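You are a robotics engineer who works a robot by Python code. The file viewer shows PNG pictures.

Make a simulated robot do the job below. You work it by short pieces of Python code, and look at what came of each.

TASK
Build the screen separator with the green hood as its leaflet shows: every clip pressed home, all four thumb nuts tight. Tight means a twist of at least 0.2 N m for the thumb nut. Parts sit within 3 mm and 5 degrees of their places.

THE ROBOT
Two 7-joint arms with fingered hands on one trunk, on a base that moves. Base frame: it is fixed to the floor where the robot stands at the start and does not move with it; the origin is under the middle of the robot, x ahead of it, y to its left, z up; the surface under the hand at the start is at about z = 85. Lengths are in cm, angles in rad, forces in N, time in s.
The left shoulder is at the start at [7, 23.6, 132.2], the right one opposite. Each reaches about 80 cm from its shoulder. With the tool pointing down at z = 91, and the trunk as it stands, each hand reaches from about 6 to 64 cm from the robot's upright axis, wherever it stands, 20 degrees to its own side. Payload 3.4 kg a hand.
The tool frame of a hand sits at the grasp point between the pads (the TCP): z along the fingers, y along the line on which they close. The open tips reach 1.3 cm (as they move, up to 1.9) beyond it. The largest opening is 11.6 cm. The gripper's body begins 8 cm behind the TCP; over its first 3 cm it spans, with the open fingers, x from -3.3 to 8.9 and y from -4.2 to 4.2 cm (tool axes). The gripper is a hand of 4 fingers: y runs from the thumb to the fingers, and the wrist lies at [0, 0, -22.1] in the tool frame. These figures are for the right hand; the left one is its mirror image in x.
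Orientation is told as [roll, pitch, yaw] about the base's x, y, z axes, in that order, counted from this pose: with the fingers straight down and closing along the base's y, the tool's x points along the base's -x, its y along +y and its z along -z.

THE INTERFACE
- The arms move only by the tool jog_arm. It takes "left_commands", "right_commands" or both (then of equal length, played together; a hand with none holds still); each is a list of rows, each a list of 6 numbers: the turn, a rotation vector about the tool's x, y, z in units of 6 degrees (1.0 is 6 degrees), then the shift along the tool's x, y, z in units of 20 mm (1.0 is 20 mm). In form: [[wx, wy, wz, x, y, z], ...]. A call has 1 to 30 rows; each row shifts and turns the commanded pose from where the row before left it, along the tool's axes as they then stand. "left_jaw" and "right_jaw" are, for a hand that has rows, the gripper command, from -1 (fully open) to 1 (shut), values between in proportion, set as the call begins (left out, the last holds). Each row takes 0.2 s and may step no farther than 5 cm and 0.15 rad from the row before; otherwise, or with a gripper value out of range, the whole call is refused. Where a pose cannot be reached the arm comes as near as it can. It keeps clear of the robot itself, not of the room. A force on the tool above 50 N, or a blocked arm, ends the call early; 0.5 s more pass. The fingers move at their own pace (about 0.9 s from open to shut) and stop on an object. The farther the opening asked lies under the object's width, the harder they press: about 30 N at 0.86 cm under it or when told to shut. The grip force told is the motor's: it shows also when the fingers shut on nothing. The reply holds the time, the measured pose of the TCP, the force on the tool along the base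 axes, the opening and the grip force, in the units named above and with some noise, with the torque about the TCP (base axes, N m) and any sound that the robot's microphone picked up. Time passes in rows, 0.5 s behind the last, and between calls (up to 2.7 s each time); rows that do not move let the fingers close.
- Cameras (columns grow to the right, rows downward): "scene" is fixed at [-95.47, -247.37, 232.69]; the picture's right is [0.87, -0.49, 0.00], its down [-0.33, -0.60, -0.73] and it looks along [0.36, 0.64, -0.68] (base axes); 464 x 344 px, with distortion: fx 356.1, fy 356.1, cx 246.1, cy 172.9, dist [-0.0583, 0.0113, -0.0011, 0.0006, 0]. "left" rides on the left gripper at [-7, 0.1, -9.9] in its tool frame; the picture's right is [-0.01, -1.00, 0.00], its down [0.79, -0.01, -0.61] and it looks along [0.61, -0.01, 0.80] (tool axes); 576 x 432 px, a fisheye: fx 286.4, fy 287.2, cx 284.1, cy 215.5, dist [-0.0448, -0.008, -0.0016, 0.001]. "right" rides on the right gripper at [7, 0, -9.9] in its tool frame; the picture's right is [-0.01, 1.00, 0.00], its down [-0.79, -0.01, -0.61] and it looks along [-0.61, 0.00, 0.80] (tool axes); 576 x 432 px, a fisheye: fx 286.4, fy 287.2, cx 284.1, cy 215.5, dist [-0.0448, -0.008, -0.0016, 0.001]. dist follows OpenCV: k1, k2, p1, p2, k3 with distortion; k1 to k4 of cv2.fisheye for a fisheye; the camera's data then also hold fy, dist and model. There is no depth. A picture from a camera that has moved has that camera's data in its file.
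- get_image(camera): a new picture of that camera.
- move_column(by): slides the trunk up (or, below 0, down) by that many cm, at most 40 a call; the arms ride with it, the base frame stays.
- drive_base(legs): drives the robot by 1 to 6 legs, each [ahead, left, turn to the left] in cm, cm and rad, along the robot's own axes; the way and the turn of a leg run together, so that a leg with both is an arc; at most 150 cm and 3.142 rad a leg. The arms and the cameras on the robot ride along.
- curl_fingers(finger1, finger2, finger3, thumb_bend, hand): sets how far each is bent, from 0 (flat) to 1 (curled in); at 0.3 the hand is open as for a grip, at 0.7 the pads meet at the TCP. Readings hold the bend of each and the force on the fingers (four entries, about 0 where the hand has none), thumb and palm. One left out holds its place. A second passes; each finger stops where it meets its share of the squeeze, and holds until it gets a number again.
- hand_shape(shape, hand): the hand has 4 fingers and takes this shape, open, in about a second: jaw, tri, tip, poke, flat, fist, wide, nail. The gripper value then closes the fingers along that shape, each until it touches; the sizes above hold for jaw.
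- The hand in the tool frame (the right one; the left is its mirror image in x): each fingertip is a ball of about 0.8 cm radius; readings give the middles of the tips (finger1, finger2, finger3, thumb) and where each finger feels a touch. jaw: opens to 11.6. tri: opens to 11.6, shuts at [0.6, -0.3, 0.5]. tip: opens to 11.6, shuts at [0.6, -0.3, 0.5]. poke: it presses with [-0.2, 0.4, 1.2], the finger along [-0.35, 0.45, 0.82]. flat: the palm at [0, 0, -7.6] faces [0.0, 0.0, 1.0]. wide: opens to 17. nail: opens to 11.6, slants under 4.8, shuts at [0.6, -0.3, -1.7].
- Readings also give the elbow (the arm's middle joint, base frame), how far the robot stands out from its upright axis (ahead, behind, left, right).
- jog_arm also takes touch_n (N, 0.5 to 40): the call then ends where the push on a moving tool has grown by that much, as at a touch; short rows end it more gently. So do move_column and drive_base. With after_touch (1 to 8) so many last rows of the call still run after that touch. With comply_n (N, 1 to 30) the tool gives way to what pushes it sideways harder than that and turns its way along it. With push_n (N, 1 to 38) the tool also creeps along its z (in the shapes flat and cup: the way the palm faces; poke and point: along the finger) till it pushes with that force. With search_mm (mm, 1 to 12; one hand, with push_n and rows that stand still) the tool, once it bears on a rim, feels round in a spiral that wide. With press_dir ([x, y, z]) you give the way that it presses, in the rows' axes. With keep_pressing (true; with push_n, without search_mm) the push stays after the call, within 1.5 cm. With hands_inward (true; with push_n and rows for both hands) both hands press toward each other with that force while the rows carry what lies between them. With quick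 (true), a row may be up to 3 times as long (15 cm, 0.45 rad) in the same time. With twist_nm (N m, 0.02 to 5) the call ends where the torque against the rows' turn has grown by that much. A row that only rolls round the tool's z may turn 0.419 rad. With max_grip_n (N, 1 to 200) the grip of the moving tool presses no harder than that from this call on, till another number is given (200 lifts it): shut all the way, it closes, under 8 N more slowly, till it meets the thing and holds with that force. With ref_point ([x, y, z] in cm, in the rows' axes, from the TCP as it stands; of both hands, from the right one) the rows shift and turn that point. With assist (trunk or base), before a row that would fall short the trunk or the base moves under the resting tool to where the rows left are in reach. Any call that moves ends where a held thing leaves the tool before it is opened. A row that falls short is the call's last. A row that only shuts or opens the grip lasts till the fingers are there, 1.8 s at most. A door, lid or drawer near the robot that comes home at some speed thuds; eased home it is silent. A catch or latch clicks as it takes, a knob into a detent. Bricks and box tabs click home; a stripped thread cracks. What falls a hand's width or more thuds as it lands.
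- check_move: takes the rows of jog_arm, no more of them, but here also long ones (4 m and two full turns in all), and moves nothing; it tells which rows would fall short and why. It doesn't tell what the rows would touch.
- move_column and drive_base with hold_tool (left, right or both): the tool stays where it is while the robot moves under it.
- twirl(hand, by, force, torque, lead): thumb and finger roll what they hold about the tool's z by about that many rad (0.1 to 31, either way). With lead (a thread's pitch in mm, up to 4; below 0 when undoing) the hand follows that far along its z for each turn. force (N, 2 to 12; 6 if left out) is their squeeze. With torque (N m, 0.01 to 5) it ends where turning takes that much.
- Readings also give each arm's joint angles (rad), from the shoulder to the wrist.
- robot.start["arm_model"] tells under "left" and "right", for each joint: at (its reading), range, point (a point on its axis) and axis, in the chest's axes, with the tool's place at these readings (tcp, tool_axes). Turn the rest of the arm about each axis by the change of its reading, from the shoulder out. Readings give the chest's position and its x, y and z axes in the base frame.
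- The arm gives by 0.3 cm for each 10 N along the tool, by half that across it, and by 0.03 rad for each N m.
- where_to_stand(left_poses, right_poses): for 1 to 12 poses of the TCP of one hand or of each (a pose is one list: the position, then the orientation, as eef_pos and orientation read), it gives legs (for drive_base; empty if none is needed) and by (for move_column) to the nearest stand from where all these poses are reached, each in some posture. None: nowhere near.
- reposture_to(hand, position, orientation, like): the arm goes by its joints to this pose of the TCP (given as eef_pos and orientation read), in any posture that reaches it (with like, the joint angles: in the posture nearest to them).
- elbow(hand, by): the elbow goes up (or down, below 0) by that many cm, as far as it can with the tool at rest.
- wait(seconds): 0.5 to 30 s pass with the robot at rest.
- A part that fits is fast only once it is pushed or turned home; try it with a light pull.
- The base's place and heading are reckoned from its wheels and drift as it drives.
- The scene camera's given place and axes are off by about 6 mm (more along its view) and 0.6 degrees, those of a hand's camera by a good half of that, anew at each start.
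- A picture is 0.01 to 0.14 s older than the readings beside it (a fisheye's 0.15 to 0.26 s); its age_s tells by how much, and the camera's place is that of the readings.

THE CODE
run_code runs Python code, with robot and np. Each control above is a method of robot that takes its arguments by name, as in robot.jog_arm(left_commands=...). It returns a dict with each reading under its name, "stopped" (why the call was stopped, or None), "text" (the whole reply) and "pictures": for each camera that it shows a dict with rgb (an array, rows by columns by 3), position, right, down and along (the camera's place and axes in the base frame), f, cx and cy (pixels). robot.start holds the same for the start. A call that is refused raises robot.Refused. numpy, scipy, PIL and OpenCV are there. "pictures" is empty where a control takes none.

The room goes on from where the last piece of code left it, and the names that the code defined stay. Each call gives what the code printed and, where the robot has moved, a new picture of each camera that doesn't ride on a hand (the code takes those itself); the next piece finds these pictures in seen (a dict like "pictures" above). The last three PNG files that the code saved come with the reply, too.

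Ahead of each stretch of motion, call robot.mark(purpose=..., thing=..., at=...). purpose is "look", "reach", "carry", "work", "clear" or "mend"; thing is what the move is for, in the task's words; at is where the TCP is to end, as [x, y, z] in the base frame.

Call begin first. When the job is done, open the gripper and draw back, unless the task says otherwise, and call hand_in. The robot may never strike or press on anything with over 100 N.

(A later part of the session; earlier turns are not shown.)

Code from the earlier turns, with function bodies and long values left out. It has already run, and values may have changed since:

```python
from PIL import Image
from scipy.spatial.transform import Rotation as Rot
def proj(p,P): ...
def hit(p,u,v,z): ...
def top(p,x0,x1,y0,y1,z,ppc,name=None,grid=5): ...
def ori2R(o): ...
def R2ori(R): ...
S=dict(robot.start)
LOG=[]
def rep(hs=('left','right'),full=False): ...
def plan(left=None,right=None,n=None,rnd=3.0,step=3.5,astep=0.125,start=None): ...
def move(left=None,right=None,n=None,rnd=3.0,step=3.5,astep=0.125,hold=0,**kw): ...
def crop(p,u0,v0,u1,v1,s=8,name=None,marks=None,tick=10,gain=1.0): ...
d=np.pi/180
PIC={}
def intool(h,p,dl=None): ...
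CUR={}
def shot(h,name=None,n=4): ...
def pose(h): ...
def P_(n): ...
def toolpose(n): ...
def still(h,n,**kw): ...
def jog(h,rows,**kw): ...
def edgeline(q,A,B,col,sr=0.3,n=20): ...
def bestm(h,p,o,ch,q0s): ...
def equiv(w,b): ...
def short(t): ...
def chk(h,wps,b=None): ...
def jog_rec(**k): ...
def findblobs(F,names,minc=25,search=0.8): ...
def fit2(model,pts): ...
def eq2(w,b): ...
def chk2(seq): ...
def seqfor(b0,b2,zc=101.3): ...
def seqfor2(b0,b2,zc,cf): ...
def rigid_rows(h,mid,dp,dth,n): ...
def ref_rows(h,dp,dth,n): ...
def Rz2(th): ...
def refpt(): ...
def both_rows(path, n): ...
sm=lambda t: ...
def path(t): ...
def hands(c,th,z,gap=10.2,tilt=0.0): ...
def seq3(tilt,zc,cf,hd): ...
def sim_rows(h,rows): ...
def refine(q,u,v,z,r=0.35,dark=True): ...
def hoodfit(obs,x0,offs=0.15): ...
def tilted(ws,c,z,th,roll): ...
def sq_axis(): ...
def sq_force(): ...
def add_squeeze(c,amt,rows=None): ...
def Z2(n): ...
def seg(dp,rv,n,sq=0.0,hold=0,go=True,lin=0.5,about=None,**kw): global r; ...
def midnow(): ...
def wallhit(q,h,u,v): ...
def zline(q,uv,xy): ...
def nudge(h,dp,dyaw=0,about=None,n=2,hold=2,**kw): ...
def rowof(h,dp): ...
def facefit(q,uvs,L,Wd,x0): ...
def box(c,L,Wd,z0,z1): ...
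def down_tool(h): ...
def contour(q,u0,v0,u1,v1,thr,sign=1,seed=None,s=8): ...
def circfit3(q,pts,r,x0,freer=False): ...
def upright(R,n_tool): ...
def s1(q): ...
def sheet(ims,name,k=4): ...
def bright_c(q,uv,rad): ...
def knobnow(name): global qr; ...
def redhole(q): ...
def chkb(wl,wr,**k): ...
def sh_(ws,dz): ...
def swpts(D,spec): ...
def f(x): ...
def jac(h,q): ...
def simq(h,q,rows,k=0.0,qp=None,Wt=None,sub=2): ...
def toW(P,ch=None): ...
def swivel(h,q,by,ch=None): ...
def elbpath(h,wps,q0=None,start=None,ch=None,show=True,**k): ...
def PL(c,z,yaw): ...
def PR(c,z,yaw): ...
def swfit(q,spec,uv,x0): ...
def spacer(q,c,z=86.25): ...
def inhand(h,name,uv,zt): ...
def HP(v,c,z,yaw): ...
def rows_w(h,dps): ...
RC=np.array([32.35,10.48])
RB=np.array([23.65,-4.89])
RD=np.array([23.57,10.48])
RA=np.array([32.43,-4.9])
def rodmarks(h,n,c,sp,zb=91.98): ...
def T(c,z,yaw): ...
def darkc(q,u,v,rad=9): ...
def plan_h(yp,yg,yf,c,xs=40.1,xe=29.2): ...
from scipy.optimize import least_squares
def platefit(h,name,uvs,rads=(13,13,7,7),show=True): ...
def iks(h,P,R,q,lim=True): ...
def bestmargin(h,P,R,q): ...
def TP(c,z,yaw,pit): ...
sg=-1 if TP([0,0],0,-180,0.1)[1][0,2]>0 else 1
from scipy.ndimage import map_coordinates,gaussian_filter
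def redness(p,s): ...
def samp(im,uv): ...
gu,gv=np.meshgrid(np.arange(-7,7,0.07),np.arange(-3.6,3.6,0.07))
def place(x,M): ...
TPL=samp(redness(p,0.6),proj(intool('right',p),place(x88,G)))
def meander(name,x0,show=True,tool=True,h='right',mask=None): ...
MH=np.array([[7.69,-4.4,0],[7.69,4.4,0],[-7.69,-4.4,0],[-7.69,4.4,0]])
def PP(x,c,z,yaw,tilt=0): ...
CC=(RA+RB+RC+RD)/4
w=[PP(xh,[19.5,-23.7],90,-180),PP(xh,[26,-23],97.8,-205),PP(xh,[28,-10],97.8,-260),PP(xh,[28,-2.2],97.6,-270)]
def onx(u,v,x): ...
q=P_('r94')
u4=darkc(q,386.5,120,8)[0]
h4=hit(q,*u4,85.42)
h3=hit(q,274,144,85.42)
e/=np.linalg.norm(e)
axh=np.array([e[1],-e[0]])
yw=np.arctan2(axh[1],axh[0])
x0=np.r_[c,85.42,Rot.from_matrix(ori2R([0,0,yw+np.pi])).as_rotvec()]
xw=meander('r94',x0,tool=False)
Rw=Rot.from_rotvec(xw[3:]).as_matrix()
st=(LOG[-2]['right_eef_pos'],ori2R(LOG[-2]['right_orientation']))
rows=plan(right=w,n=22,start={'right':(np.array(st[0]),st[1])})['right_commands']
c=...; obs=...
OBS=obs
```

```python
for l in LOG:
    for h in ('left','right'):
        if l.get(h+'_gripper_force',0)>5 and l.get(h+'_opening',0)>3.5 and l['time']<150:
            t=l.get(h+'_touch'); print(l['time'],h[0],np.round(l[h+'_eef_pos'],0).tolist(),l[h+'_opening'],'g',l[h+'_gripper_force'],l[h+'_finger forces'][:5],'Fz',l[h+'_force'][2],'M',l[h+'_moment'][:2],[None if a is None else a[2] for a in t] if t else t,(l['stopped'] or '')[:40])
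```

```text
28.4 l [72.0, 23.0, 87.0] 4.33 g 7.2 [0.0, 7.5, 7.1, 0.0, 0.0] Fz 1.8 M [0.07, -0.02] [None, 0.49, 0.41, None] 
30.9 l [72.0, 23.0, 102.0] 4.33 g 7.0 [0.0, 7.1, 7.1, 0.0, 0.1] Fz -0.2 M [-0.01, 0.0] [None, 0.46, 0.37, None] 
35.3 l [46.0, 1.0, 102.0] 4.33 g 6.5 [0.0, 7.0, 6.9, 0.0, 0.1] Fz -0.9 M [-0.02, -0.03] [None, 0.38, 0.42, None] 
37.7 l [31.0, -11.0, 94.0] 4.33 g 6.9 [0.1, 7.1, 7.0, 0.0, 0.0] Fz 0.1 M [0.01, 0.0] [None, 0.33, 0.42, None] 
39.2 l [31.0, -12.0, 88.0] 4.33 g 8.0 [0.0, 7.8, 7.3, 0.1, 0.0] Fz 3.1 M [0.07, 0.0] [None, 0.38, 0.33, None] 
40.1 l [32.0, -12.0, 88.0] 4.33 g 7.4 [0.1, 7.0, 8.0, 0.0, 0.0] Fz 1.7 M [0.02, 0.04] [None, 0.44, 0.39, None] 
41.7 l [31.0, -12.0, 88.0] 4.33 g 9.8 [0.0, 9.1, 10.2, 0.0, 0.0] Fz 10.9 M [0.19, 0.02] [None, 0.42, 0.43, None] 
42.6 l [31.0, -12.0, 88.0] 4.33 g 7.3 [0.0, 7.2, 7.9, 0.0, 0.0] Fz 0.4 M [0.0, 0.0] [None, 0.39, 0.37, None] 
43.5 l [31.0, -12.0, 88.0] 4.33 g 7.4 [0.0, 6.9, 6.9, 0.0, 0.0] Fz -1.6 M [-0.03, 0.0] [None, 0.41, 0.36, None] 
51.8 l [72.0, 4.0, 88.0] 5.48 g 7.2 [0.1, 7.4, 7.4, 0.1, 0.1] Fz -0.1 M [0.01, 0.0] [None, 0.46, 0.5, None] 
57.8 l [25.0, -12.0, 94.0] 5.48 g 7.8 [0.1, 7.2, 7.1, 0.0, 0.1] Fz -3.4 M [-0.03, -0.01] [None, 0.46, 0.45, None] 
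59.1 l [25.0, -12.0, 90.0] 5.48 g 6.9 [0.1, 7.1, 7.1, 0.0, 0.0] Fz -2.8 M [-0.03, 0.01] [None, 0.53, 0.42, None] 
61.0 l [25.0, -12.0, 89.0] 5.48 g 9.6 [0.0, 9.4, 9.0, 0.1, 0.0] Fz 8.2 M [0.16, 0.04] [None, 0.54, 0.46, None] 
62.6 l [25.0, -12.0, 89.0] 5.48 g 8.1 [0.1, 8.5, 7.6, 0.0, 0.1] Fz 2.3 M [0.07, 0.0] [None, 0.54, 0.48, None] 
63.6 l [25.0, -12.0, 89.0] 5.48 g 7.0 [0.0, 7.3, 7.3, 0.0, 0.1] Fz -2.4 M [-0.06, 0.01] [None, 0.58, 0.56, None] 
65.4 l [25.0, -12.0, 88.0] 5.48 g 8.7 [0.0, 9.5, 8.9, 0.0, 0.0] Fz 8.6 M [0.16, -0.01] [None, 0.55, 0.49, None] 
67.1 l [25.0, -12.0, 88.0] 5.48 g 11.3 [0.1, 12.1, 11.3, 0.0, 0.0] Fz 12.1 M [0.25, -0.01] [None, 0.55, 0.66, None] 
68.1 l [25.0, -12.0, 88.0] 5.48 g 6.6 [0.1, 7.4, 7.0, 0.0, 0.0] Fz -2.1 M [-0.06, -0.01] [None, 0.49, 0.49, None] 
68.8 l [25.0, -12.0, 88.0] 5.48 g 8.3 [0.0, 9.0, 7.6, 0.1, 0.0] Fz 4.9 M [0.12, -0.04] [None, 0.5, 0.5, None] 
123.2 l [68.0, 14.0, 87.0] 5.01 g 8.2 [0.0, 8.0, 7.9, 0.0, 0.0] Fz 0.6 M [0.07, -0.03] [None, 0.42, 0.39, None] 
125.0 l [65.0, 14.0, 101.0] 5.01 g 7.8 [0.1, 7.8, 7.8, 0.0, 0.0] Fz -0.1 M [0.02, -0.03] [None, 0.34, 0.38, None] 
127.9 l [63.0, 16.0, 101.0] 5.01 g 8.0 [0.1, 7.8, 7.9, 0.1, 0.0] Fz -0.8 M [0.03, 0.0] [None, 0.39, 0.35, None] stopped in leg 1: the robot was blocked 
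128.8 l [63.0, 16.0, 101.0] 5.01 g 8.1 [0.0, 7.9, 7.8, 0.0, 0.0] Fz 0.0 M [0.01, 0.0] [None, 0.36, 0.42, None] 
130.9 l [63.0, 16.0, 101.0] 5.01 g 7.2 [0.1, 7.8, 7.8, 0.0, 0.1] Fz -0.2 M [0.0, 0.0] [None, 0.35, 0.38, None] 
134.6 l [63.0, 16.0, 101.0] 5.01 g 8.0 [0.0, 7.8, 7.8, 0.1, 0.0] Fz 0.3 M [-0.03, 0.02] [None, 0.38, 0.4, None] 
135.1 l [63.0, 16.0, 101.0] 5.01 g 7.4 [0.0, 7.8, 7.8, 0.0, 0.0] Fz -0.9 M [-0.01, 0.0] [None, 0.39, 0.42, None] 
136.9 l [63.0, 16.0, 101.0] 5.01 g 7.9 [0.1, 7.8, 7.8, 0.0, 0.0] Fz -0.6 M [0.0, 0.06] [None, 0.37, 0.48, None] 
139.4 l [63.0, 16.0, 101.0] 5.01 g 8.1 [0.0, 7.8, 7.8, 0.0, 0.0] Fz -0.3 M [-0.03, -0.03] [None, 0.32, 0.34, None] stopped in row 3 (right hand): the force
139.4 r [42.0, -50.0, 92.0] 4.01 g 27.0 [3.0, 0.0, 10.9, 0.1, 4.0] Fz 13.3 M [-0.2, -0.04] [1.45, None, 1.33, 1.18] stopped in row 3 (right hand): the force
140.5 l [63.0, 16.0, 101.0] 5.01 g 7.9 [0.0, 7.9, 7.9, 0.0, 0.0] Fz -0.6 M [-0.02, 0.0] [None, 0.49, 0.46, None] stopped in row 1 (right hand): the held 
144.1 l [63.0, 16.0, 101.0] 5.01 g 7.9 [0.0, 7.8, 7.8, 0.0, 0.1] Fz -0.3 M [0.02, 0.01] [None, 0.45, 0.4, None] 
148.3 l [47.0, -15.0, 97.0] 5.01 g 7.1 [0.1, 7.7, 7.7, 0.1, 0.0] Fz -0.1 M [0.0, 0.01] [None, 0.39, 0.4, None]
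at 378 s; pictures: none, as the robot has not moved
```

```python
HC=np.array([23.97,-24.9]); ax=np.array([np.cos(-2.8*d),np.sin(-2.8*d)]); g0=HC+3.2*ax
w=[T(g0-[1.5,0],91,-184),T(g0,88.5,-182.8),T(g0,87.3,-182.8)]
print(chk('right',w))
robot.mark(purpose='mend',thing='heater plate (slide it over the table edge again)',at=[g0[0],g0[1],86.2])
move(right=w,n=8,hold=2,right_jaw=1-12.5/8.5,max_grip_n=8); rep(('right',))
qr=shot('right','r95'); Image.fromarray(qr['rgb']).resize((1152,864),Image.BICUBIC).save('a.png')
tp,tR=toolpose('r95'); x0=np.r_[tR.T@(np.r_[HC,85.42]-tp),0,0,0]
x,Uh=platefit('right','r95',proj(intool('right',PIC['r95'][2]),place(x0,MH)),rads=(13,13,7,7)); print(tp+tR@x[:3])
```

```text
OK
t 380.9 stopped: None base [4.13, -7.31, 0.06] chest z 142.69 out [58.3, 26.3, 38.6, 50.1]
right [27.39, -25.0, 87.4] [0.003, 0.0, 3.092] F [-0.3, -0.1, 0.2] M [0.0, 0.0, 0.0] open 12.41 grip 0.0 
   q [0.81, 0.871, -2.014, 1.974, -2.606, 0.991, 0.103] elb [26.64, -49.05, 128.2] ff [0.1, 0.0, 0.0, 0.0, 0.1, 0.1]
  > right joints allow a turn about the tool's z of: [3.665, -3.491]
  > stops so far: 4, the hardest at 53 N
r95 centre [-3.31 -0.04  1.96] rot [ 0.0039 -0.0021 -0.0053] res 0.13 uv [[170.3, 92.9], [382.1, 87.5], [222.3, 312.6], [342.8, 311.5]]
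[ 24.14827462 -24.83484063  85.40232656]
at 381 s; pictures: scene, a.png
```

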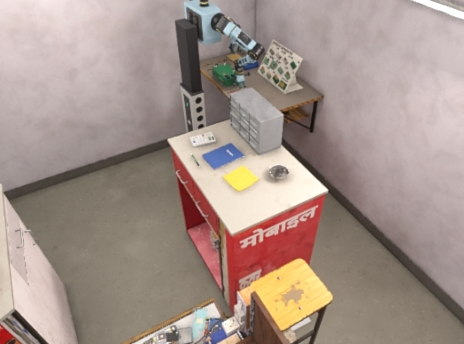

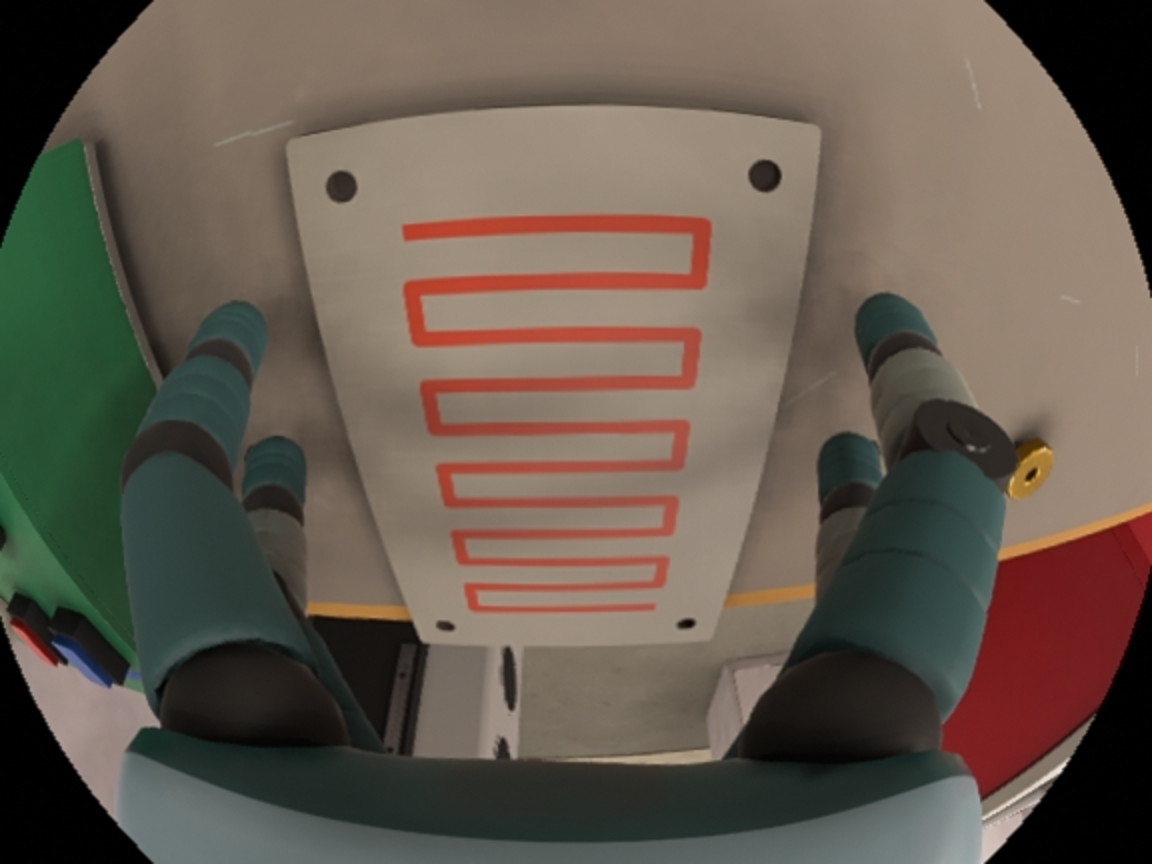

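```python
pr,Rr=pose('right')
move(right=[T(pr[:2]+[0,0.04],86.12,-182.6)],n=3)
still('right',5,push_n=5,right_jaw=1-10.3/8.5,max_grip_n=8)
qr=shot('right','r96'); x,Uh=platefit('right','r96',proj(intool('right',PIC['r96'][2]),place(np.r_[x[:2],0.75,0,0,0],MH)),rads=(13,13,6,6))
pr,Rr=pose('right')
robot.mark(purpose='mend',thing='heater plate (slide it over the table edge again)',at=[20.6,-23.3,86.3])
move(right=[T([17.25-x[0],-23.3],pr[2],-180)],n=7,push_n=4); rep(('right',))
qr=shot('right','r97'); Image.fromarray(qr['rgb']).resize((1152,864),Image.BICUBIC).save('a.png')
x,Uh=platefit('right','r97',Uh,rads=(13,13,6,6)); tp,tR=toolpose('r97'); HC3=tp+tR@x[:3]; print(HC3,R2ori(tR@Rot.from_rotvec(x[3:]).as_matrix())/d)
top(P_('r97'),12,22,-36,-12,85.05,45,'b.png',grid=1);
```

```text
r96 centre [-3.24 -0.02  0.77] rot [-0.0037 -0.0041  0.0041] res 0.05 uv [[161.5, 97.0], [394.2, 94.0], [219.3, 325.1], [344.1, 325.6]]
t 385.6 stopped: None base [4.13, -7.31, 0.06] chest z 142.7 out [58.3, 26.3, 38.6, 48.7]
right [20.74, -22.97, 86.46] [0.007, 0.003, 3.141] F [4.3, -1.2, 8.4] M [-0.13, -0.1, 0.0] open 10.71 grip 5.4 
   q [0.663, 0.806, -2.044, 2.012, -2.808, 1.08, 0.23] elb [25.33, -47.62, 125.59] ff [3.8, 3.5, 1.4, 0.1, 4.4, 0.0]
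  > right_touch: [[1.91, 5.71, 1.0], [-1.91, 5.67, 0.99], [-2.0, -5.46, 0.89], [1.86, -5.46, 0.96]]
  > right joints allow a turn about the tool's z of: [2.967, -3.665]
  > stops so far: 4, the hardest at 53 N
r97 centre [-2.78 -0.    0.95] rot [-0.0144 -0.0098  0.017 ] res 0.32 uv [[165.2, 82.8], [396.5, 83.1], [217.2, 319.2], [343.4, 321.7]]
[ 17.9376956  -23.02773153  85.52201258] [  1.21284     -0.36956126 178.97409823]
at 386 s; pictures: scene, a.png, b.png
```

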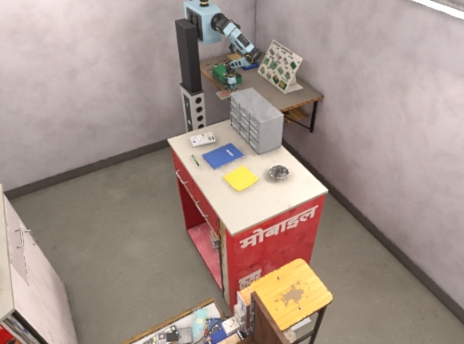

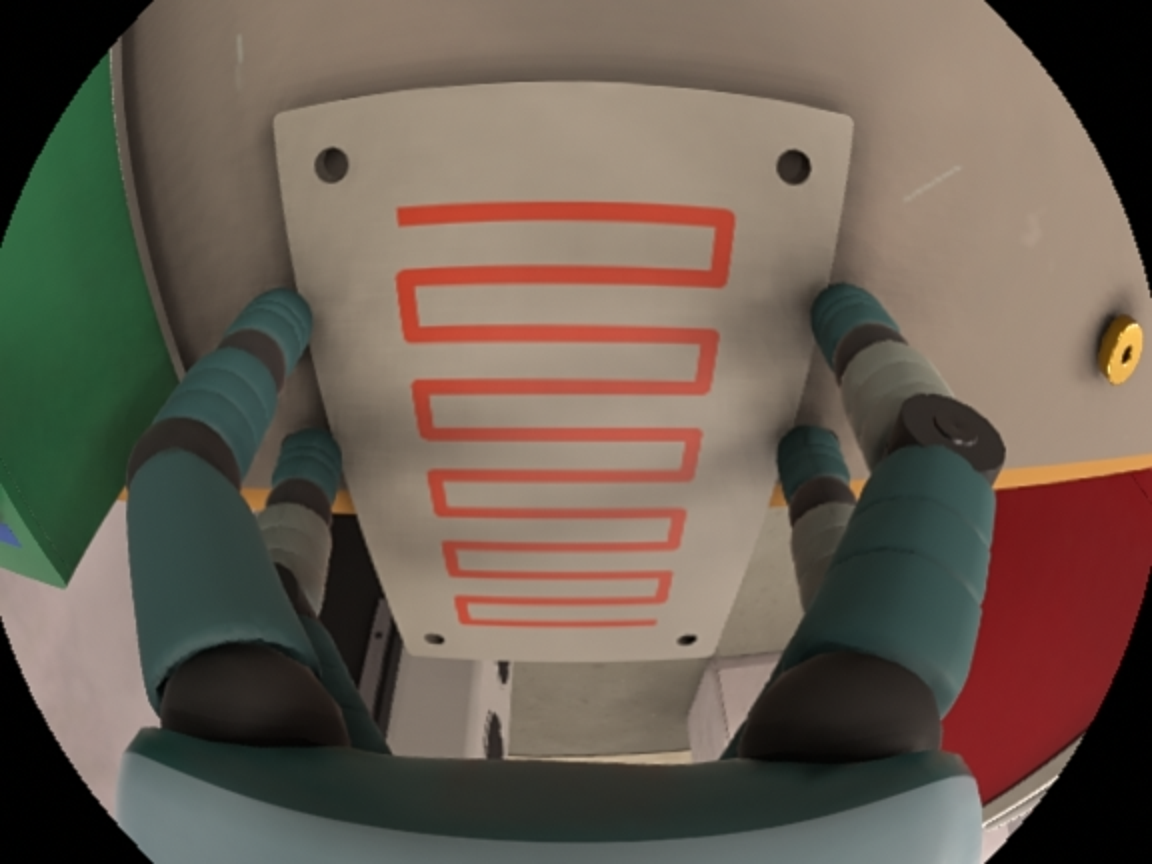

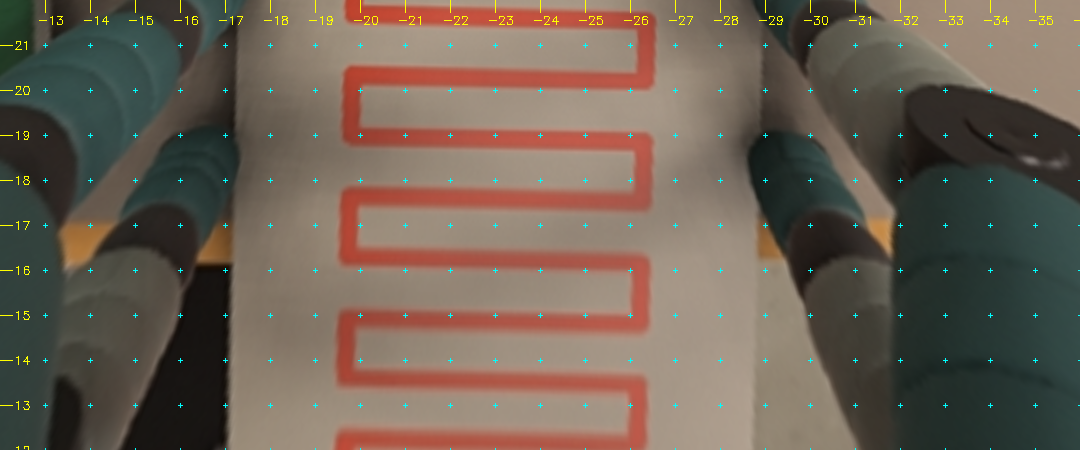

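```python
pr,Rr=pose('right'); CUR['right']=(pr-[0.12,-0.03,0.22],Rr,S['time'])
yy=-23.0; yw=-181.0
w=[(pr+[0,0,0.25],Rr),TP([18,yy],86.8,yw,sg*0.07),TP([13.35,yy+0.08],86.8,yw,sg*0.11),TP([13.35,yy+0.08],85.3,yw,sg*0.11)]
print(chk('right',w)); elbpath('right',w)
robot.mark(purpose='reach',thing='heater plate (its overhang)',at=list(w[-1][0]))
c=plan(right=w,n=10,rnd=0.4)['right_commands']
jog('right',[[0.]*6]*2+c+[[0.]*6]*2,right_jaw=1-12.9/8.5,max_grip_n=200,touch_n=6); rep(('right',)); print(S['right_fingertips'])
qr=shot('right','r98'); Image.fromarray(qr['rgb']).resize((1152,864),Image.BICUBIC).save('a.png')
def barfit(n,x0,show=True):
    p=PIC[n][2]; qt=intool('right',p); im=redness(p,0.6); x_=meander(n,x0,show=False)
    for it in range(3):
        pts=[]
        for u0,v0,du,dv in OBS:
            t=np.linspace(-0.45,0.45,37); M=np.c_[u0+t*du,v0+t*dv,0*t]; uv=proj(qt,place(x_,M))
            if uv[:,1].min()<3: continue
            a=samp(im,uv)
            if a.max()<0.3: continue
            a=np.clip(a-0.3*a.max(),0,None); t0=(a*t).sum()/a.sum()
            c=proj(qt,place(x_,np.array([[u0+t0*du,v0+t0*dv,0],[u0+t0*du+0.1*dv,v0+t0*dv+0.1*du,0]]))); tt=c[1]-c[0]; nn=np.array([-tt[1],tt[0]])/np.linalg.norm(tt)
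            pts.append(([u0,v0,0],c[0],nn))
        A=np.array([p_[0] for p_ in pts],float);C=np.array([p_[1] for p_ in pts]);Nn=np.array([p_[2] for p_ in pts])
        r_=least_squares(lambda x:((proj(qt,place(x,A))-C)*Nn).sum(1),x_); x_=r_.x
    nrm=Rot.from_rotvec(x_[3:]).as_matrix()[:,2]; zt=lambda a,b: x_[2]-(nrm[0]*(a-x_[0])+nrm[1]*(b-x_[1]))/nrm[2]
    if show: print(n,x_.round(4),'rms',np.sqrt((r_.fun**2).mean()).round(2),'top z at f1,f2,f3,th',np.round([zt(1.9,5.6),zt(-1.9,5.6),zt(-1.9,-5.6),zt(1.9,-5.6)],3))
    return x_
tp,tR=toolpose('r98'); Rp=ori2R([0,0,yw*d]); x0=np.r_[tR.T@(np.array([17.94,-23.03,85.4])-tp),Rot.from_matrix(tR.T@Rp).as_rotvec()]; print(x0.round(3))
xh=barfit('r98',x0)
```

```text
OK
  elbow max y -47.4 end [ 23.4 -47.4 124. ] q [ 0.56  0.78 -2.08  2.   -2.83  1.06  0.29] margin 0.03 j5
t 391.7 stopped: None base [4.13, -7.31, 0.06] chest z 142.62 out [58.3, 26.3, 38.6, 48.4]
right [13.25, -23.08, 85.29] [-0.002, -0.118, 3.124] F [-0.8, 0.0, -0.8] M [-0.01, -0.01, 0.0] open 12.6 grip 0.2 
   q [0.543, 0.787, -2.07, 1.99, -2.833, 1.049, 0.278] elb [23.08, -47.77, 124.11] ff [0.0, 0.1, 0.0, 0.0, 0.0, 0.0]
  > right joints allow a turn about the tool's z of: [2.793, -3.665]
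  > stops so far: 4, the hardest at 53 N
[[1.81, 7.3, 0.1], [-1.94, 7.23, 0.11], [-1.86, -7.26, 0.12], [1.73, -7.31, 0.13]]
[ 4.668 -0.162 -0.622 -0.002  0.117  0.   ]
r98 [ 4.7371  0.0307 -0.5987 -0.005   0.1135  0.0043] rms 0.17 top z at f1,f2,f3,th [-0.305  0.128  0.188 -0.246]
at 392 s; pictures: scene, a.png
```

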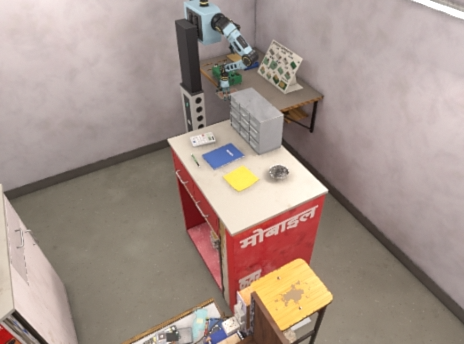

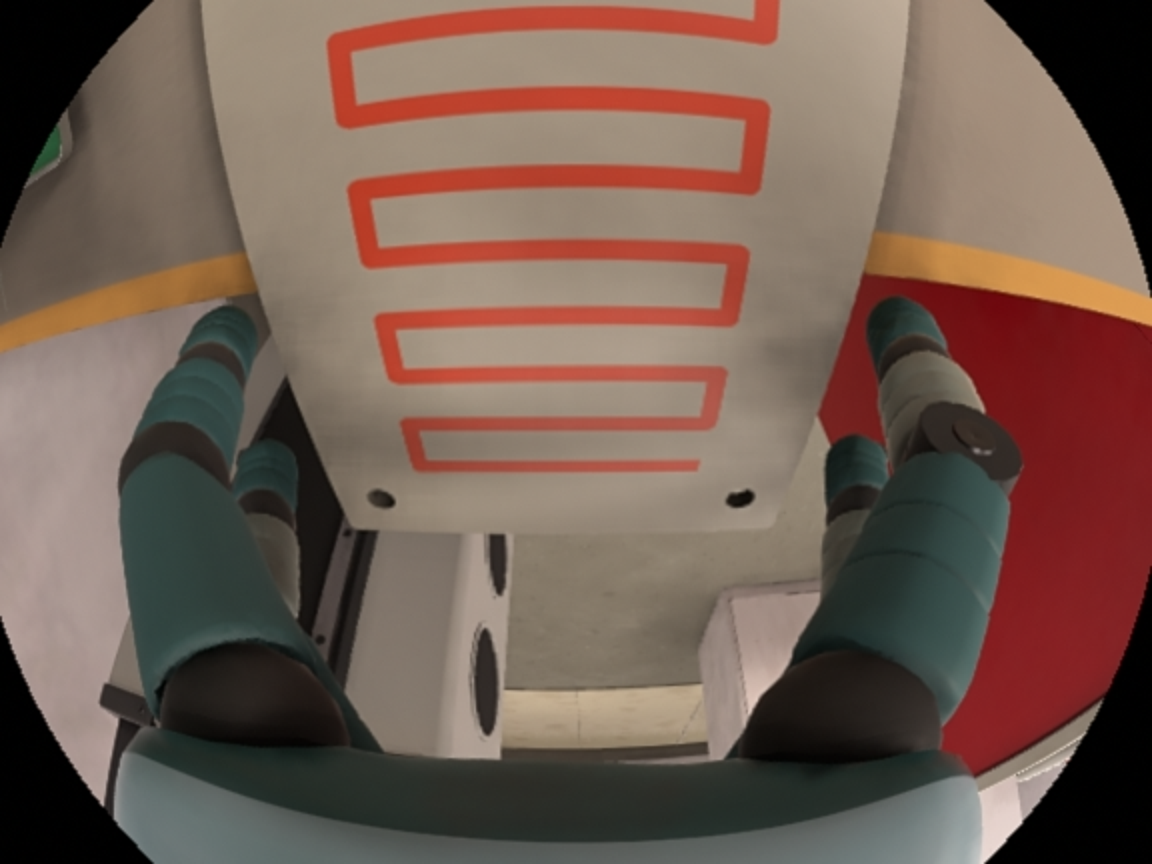

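```python
robot.mark(purpose='reach',thing='heater plate (its overhang)',at=S['right_eef_pos'])
still('right',5,right_jaw=1,max_grip_n=20); rep(('right',)); print(S['right_fingertips'])
qr=shot('right','r99'); xh=barfit('r99',xh)
robot.mark(purpose='carry',thing='heater plate',at=[13.5,-23.1,86.8])
jog('right',rows_w('right',[[0,0,0.3],[0.05,0,0.4],[0.05,0,0.5],[0.1,0,0.5],[0,0,0],[0,0,0]])); rep(('right',)); print(S['right_fingertips'])
for i in range(4):
    qr=shot('right','r100',n=3); xh=barfit('r100',xh); print({k:v for k,v in PIC['r100'][2].items() if k in('time','age_s')})
Image.fromarray(qr['rgb']).resize((1152,864),Image.BICUBIC).save('a.png')
```

```text
t 393.9 stopped: None base [4.13, -7.31, 0.06] chest z 142.62 out [58.3, 26.3, 38.6, 48.4]
right [13.22, -23.06, 85.34] [-0.001, -0.115, 3.125] F [-0.1, 0.7, 1.4] M [-0.02, -0.05, 0.02] open 10.79 grip 20.2 
   q [0.541, 0.789, -2.07, 1.991, -2.834, 1.051, 0.279] elb [23.08, -47.77, 124.11] ff [21.4, 19.0, 18.6, 0.0, 22.2, 0.0]
  > right_touch: [[1.86, 5.67, -0.45], [-1.87, 5.78, 0.08], [-1.81, -5.47, 0.06], [1.86, -5.53, -0.41]]
  > right joints allow a turn about the tool's z of: [2.793, -3.665]
  > stops so far: 4, the hardest at 53 N
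[[1.9, 6.33, 0.52], [-1.9, 6.2, 0.53], [-1.93, -6.08, 0.5], [1.95, -6.14, 0.45]]
r99 [ 4.7166  0.0833 -0.6872 -0.0064  0.1299  0.0007] rms 0.14 top z at f1,f2,f3,th [-0.355  0.142  0.214 -0.283]
t 395.2 stopped: None base [4.13, -7.31, 0.06] chest z 142.62 out [58.3, 26.3, 38.6, 49.0]
right [13.39, -22.89, 86.95] [-0.001, -0.119, 3.125] F [0.1, -0.7, -1.8] M [-0.05, 0.11, -0.04] open 10.8 grip 20.1 
   q [0.562, 0.82, -2.066, 2.061, -2.822, 1.087, 0.271] elb [23.29, -48.44, 124.53] ff [21.0, 19.2, 18.6, 0.0, 21.8, 0.0]
  > right_touch: [[1.89, 5.72, -0.22], [-1.81, 5.77, 0.16], [-1.85, -5.56, 0.08], [1.9, -5.56, -0.23]]
  > right joints allow a turn about the tool's z of: [2.967, -3.665]
  > stops so far: 4, the hardest at 53 N
[[1.9, 6.33, 0.52], [-1.9, 6.2, 0.53], [-1.93, -6.08, 0.5], [1.95, -6.14, 0.45]]
r100 [ 4.7279  0.0865 -0.5654 -0.0067  0.1103  0.001 ] rms 0.17 top z at f1,f2,f3,th [-0.29   0.131  0.208 -0.213]
{'age_s': 0.259}
r100 [ 4.728   0.0872 -0.5657 -0.0063  0.1104  0.001 ] rms 0.17 top z at f1,f2,f3,th [-0.288  0.133  0.205 -0.216]
{'age_s': 0.259}
r100 [ 4.7278  0.0862 -0.565  -0.0069  0.1103  0.0009] rms 0.17 top z at f1,f2,f3,th [-0.291  0.13   0.209 -0.212]
{'age_s': 0.259}
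r100 [ 4.7279  0.087  -0.5655 -0.0065  0.1104  0.0011] rms 0.17 top z at f1,f2,f3,th [-0.288  0.133  0.207 -0.215]
{'age_s': 0.259}
at 395 s; pictures: scene, a.png
```

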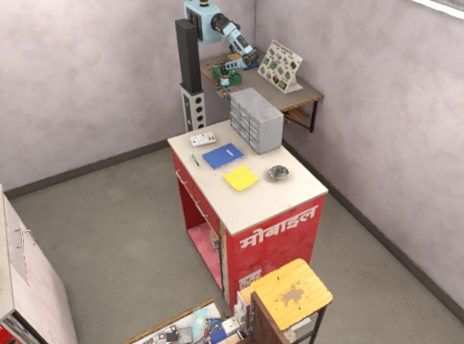

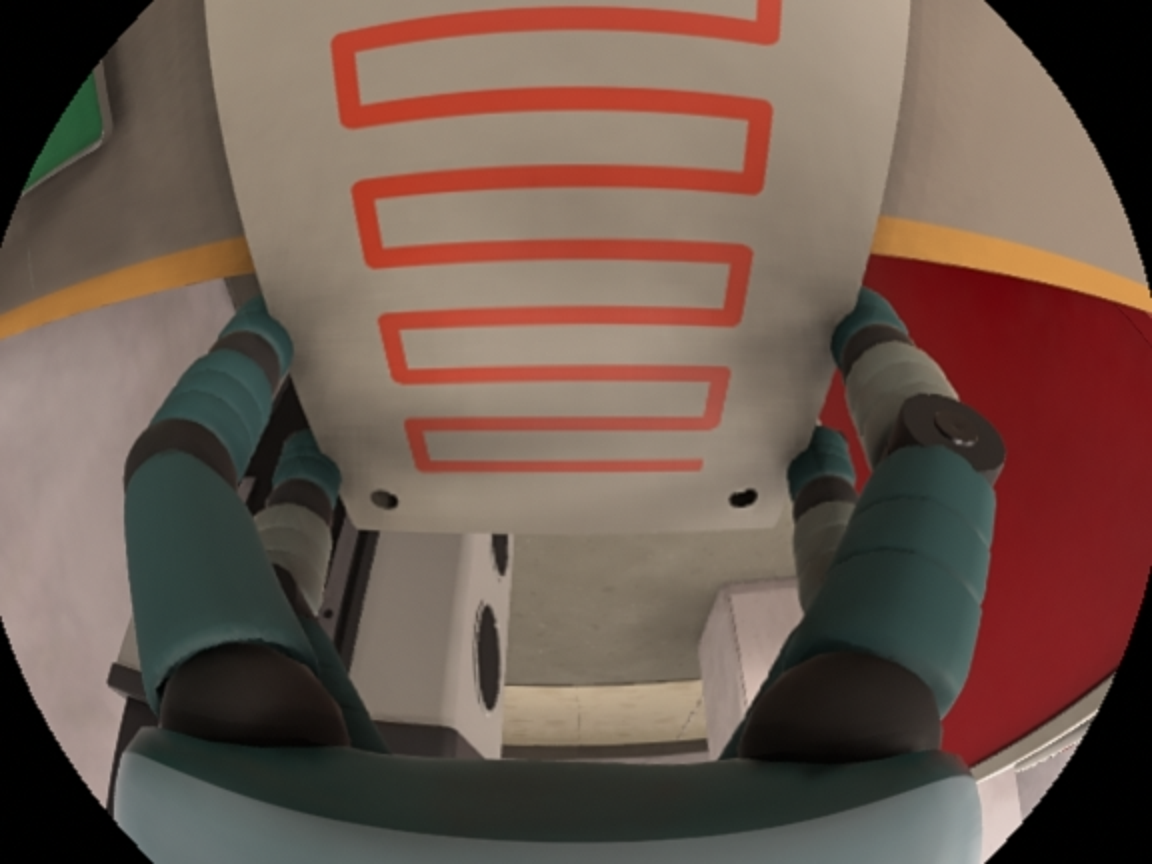

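```python
w=[PP(xh,[22,-24],87.6,-188),PP(xh,[27,-26],88.6,-212)]
print(chk('right',w)); elbpath('right',w)
robot.mark(purpose='carry',thing='heater plate',at=list(w[-1][0]))
move(right=w,n=11,hold=1); rep(('right',)); print(S['right_fingertips'])
qr=shot('right','r101'); xh=barfit('r101',xh)
Image.fromarray(qr['rgb']).resize((1152,864),Image.BICUBIC).save('a.png')
```

```text
OK
  elbow max y -48.3 end [ 23.8 -50.4 127.3] q [ 0.63  0.94 -1.85  2.05 -2.59  1.01  0.51] margin 0.04 j5
t 398.0 stopped: None base [4.13, -7.31, 0.06] chest z 142.61 out [58.3, 26.3, 38.6, 50.9]
right [23.12, -23.47, 88.61] [-0.008, -0.104, 2.585] F [0.3, 0.0, -2.7] M [0.08, 0.09, 0.01] open 10.8 grip 19.8 
   q [0.635, 0.939, -1.857, 2.059, -2.594, 1.014, 0.522] elb [23.71, -50.2, 127.53] ff [20.8, 19.2, 18.4, 0.0, 21.8, 0.0]
  > right_touch: [[1.79, 5.75, -0.28], [-1.85, 5.76, 0.12], [-1.88, -5.45, 0.12], [1.9, -5.54, -0.28]]
  > right joints allow a turn about the tool's z of: [3.142, -4.014]
  > stops so far: 4, the hardest at 53 N
[[1.9, 6.33, 0.52], [-1.9, 6.2, 0.53], [-1.93, -6.08, 0.5], [1.95, -6.14, 0.45]]
r101 [ 4.7305  0.0868 -0.5328 -0.0079  0.106   0.0011] rms 0.15 top z at f1,f2,f3,th [-0.276  0.128  0.218 -0.187]
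at 398 s; pictures: scene, a.png
```

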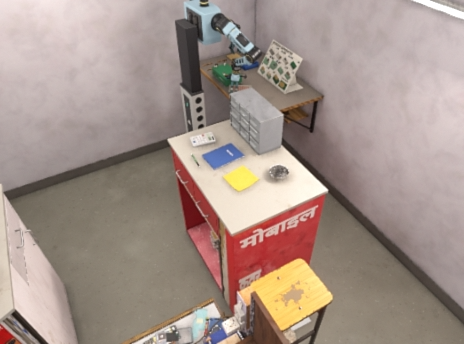

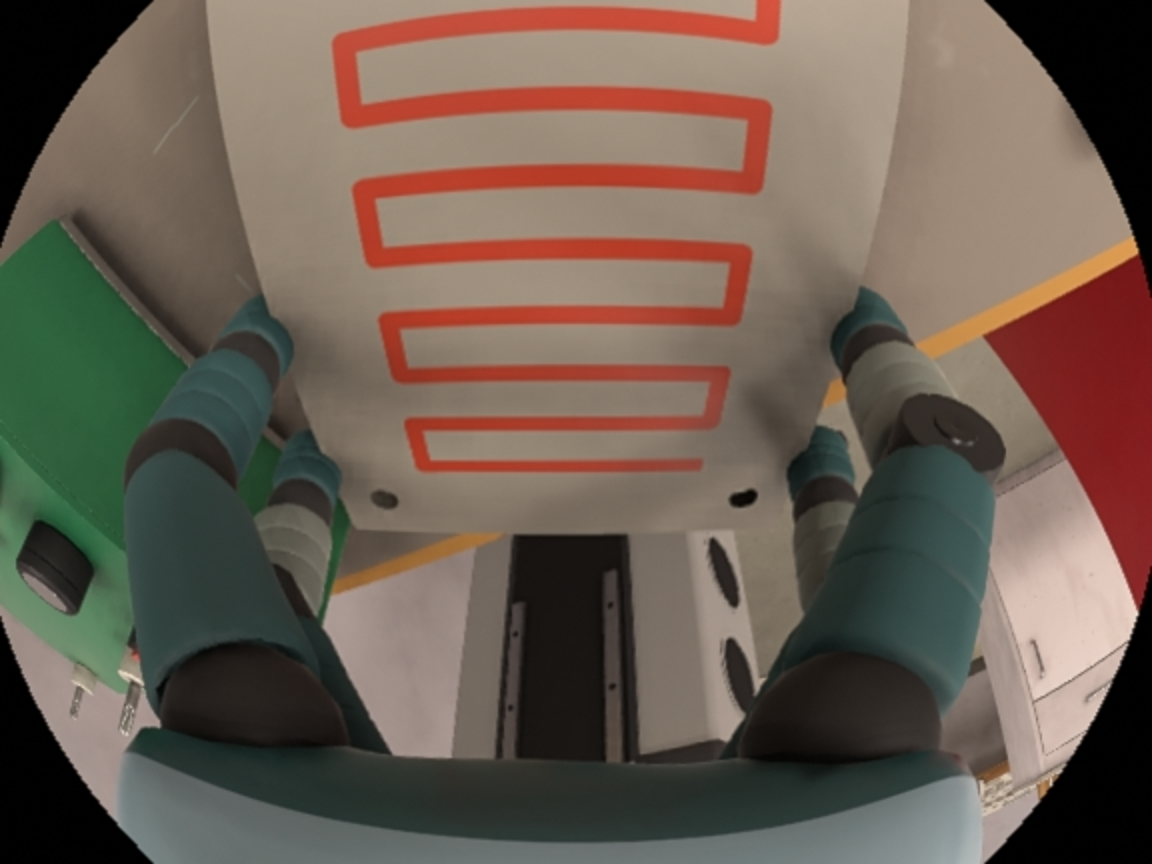

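```python
w=[PP(xh,[27.5,-26,],94.5,-237),PP(xh,[28,-17],98,-262),PP(xh,[28,-8],97.9,-270),PP(xh,[28,-2.4],97.7,-270)]
w2=w+[PP(xh,CC,97,-270),PP(xh,CC,93.6,-270)]
print(chk('right',w2)); elbpath('right',w2)
robot.mark(purpose='carry',thing='heater plate',at=list(w2[-1][0]))
move(right=w,n=26,hold=3); rep(('right',))
qr=shot('right','r102'); xh=barfit('r102',xh)
Image.fromarray(qr['rgb']).resize((1152,864),Image.BICUBIC).save('a.png')
```

```text
OK
  elbow max y -25.0 end [ 26.5 -25.  119.7] q [ 0.56 -0.07 -1.56  1.43 -2.59  1.41  1.58] margin 0.26 j4
t 403.8 stopped: None base [4.13, -7.31, 0.06] chest z 142.79 out [58.3, 26.3, 38.7, 30.2]
right [27.97, 2.48, 97.59] [-0.004, -0.108, 1.574] F [0.5, 0.4, -2.5] M [0.08, -0.02, 0.0] open 10.83 grip 20.3 
   q [0.595, 0.133, -1.538, 1.763, -2.553, 1.529, 1.632] elb [28.0, -30.19, 120.03] ff [20.9, 19.1, 18.7, 0.0, 21.5, 0.0]
  > right_touch: [[1.86, 5.71, -0.14], [-1.8, 5.72, 0.11], [-1.95, -5.52, 0.09], [1.95, -5.42, -0.27]]
  > right joints allow a turn about the tool's z of: [1.571, -5.236]
  > stops so far: 4, the hardest at 53 N
r102 [ 4.738   0.0958 -0.471  -0.0013  0.0982  0.0013] rms 0.18 top z at f1,f2,f3,th [-0.199  0.176  0.19  -0.184]
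at 404 s; pictures: scene, a.png
```

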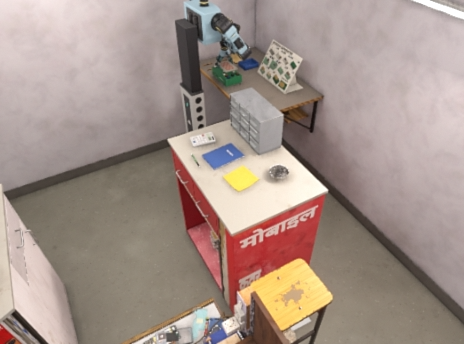

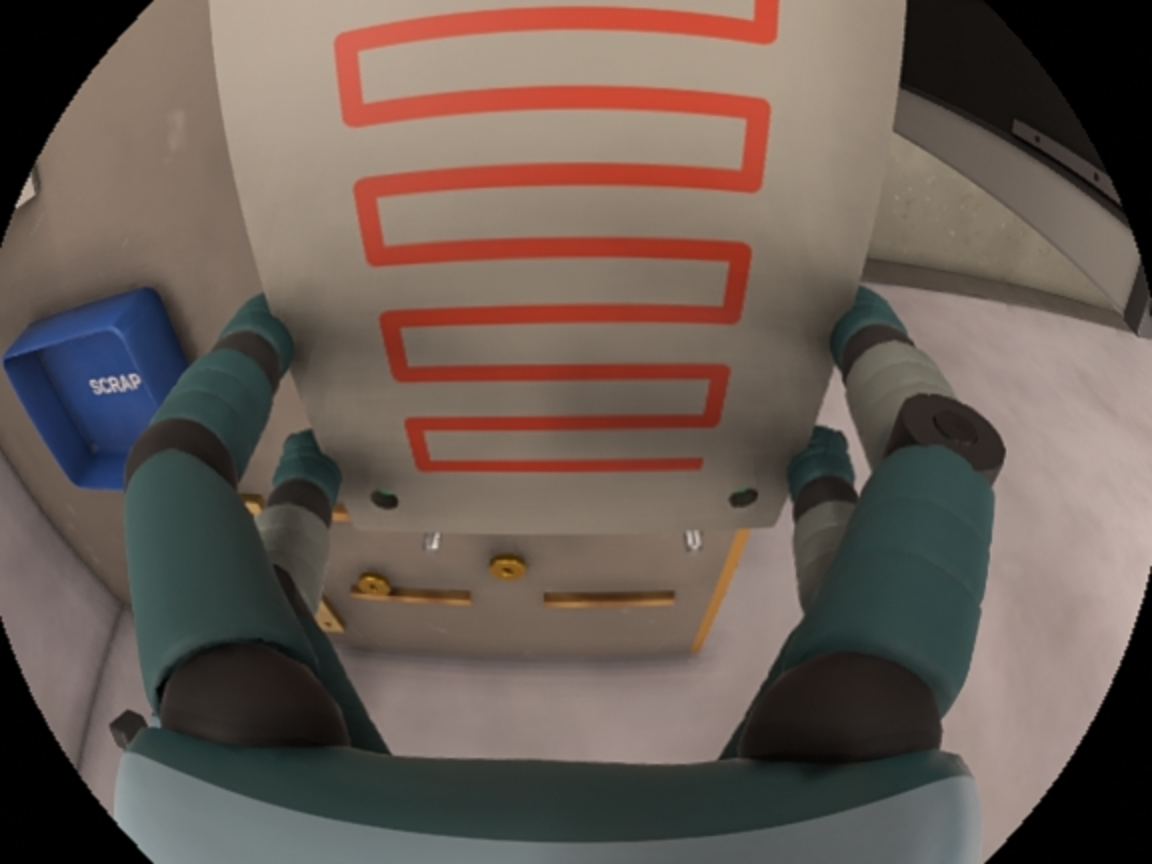

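```python
q=P_('r102'); tp,tR=toolpose('r102'); th=np.linspace(0,2*np.pi,40); cir=lambda c,r: np.array(c)+r*np.c_[np.cos(th),np.sin(th),0*th]
Hw=place(xh,MH)@tR.T+tp; print('holes',Hw.round(2))
mk=[cir([*RC,95.78],0.2),cir([*RD,95.78],0.2),cir(Hw[2],0.36),cir(Hw[3],0.36)]
a=crop(q,180,235,235,285,s=11,marks=mk); b=crop(q,330,235,385,285,s=11,marks=mk)
Image.fromarray(np.hstack([a,b])).save('a.png'); print(proj(q,np.array([[*RC,95.78],[*RD,95.78]])))
```

```text
holes [[ 32.26  -9.98  97.48]
 [ 23.46 -10.    97.45]
 [ 32.23   5.4   97.63]
 [ 23.43   5.38  97.6 ]]
[[214.99543557 276.7490309 ]
 [347.34911773 276.89094899]]
at 404 s; pictures: a.png
```

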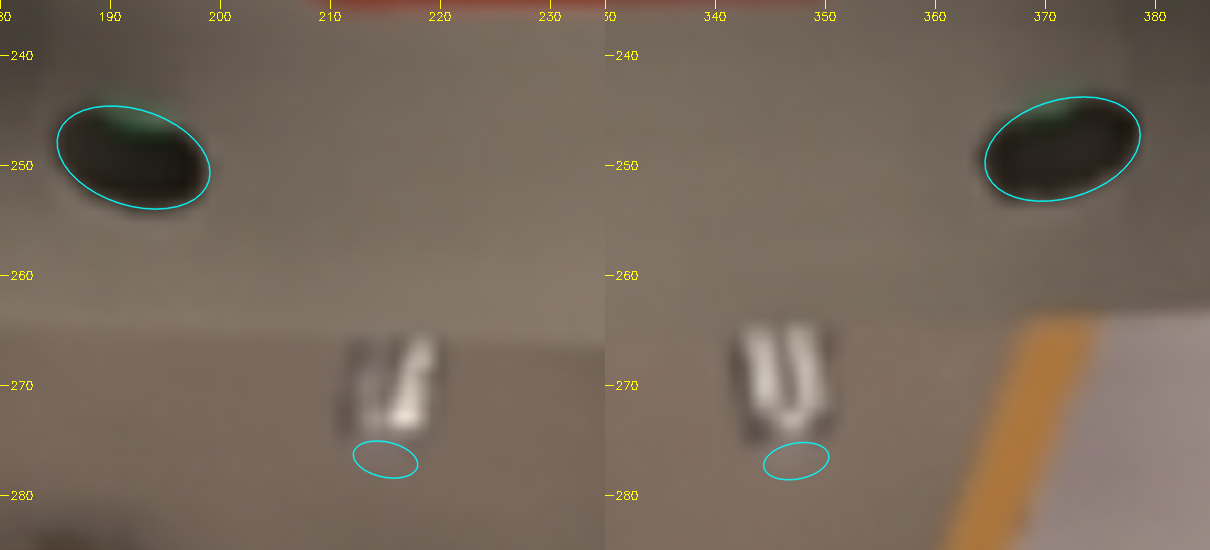

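```python
w=[PP(xh,CC,97.7,-269.85,0.025),PP(xh,CC,96.7,-269.85,0.025)]
robot.mark(purpose='carry',thing='heater plate',at=list(PP(xh,CC,93.6,-270)[0]))
move(right=w,n=9,rnd=0.4,hold=3); rep(('right',))
qr=shot('right','r103'); xh=barfit('r103',xh)
def holeview(n,x,name='a.png'):
    q=P_(n); tp,tR=toolpose(n); Hw=place(x,MH)@tR.T+tp; print('holes',Hw.round(2).tolist(),'\n err',(Hw[:,:2]-[RA,RB,RC,RD]).round(2).tolist())
    mk=[cir([*RC,95.78],0.2),cir([*RD,95.78],0.2)]
    a=crop(q,170,228,215,273,s=13,marks=mk,gain=1.5); b=crop(q,350,228,395,273,s=13,marks=mk,gain=1.5)
    Image.fromarray(np.hstack([a,b])).save(name)
holeview('r103',xh); Image.fromarray(qr['rgb']).resize((1152,864),Image.BICUBIC).save('b.png')
```

```text
t 406.8 stopped: None base [4.13, -7.31, 0.06] chest z 142.67 out [58.3, 26.3, 38.7, 29.1]
right [28.29, 7.55, 96.57] [-0.004, -0.069, 1.576] F [1.3, -0.2, -2.5] M [0.09, 0.02, 0.0] open 10.83 grip 19.5 
   q [0.606, -0.08, -1.548, 1.496, -2.546, 1.518, 1.609] elb [27.41, -24.56, 120.66] ff [20.7, 19.0, 18.6, 0.0, 21.5, 0.1]
  > right_touch: [[1.93, 5.73, -0.18], [-1.84, 5.64, 0.09], [-1.76, -5.49, 0.18], [1.93, -5.47, -0.22]]
  > right joints allow a turn about the tool's z of: [1.047, -5.061]
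  > stops so far: 4, the hardest at 53 N
r103 [ 4.7389  0.0986 -0.4589  0.0001  0.0971  0.0014] rms 0.17 top z at f1,f2,f3,th [-0.182  0.188  0.187 -0.183]
holes [[32.57, -4.86, 96.95], [23.77, -4.9, 96.9], [32.51, 10.52, 96.51], [23.71, 10.48, 96.47]] 
 err [[0.14, 0.04], [0.12, -0.01], [0.16, 0.04], [0.14, -0.0]]
at 407 s; pictures: scene, a.png, b.png
```

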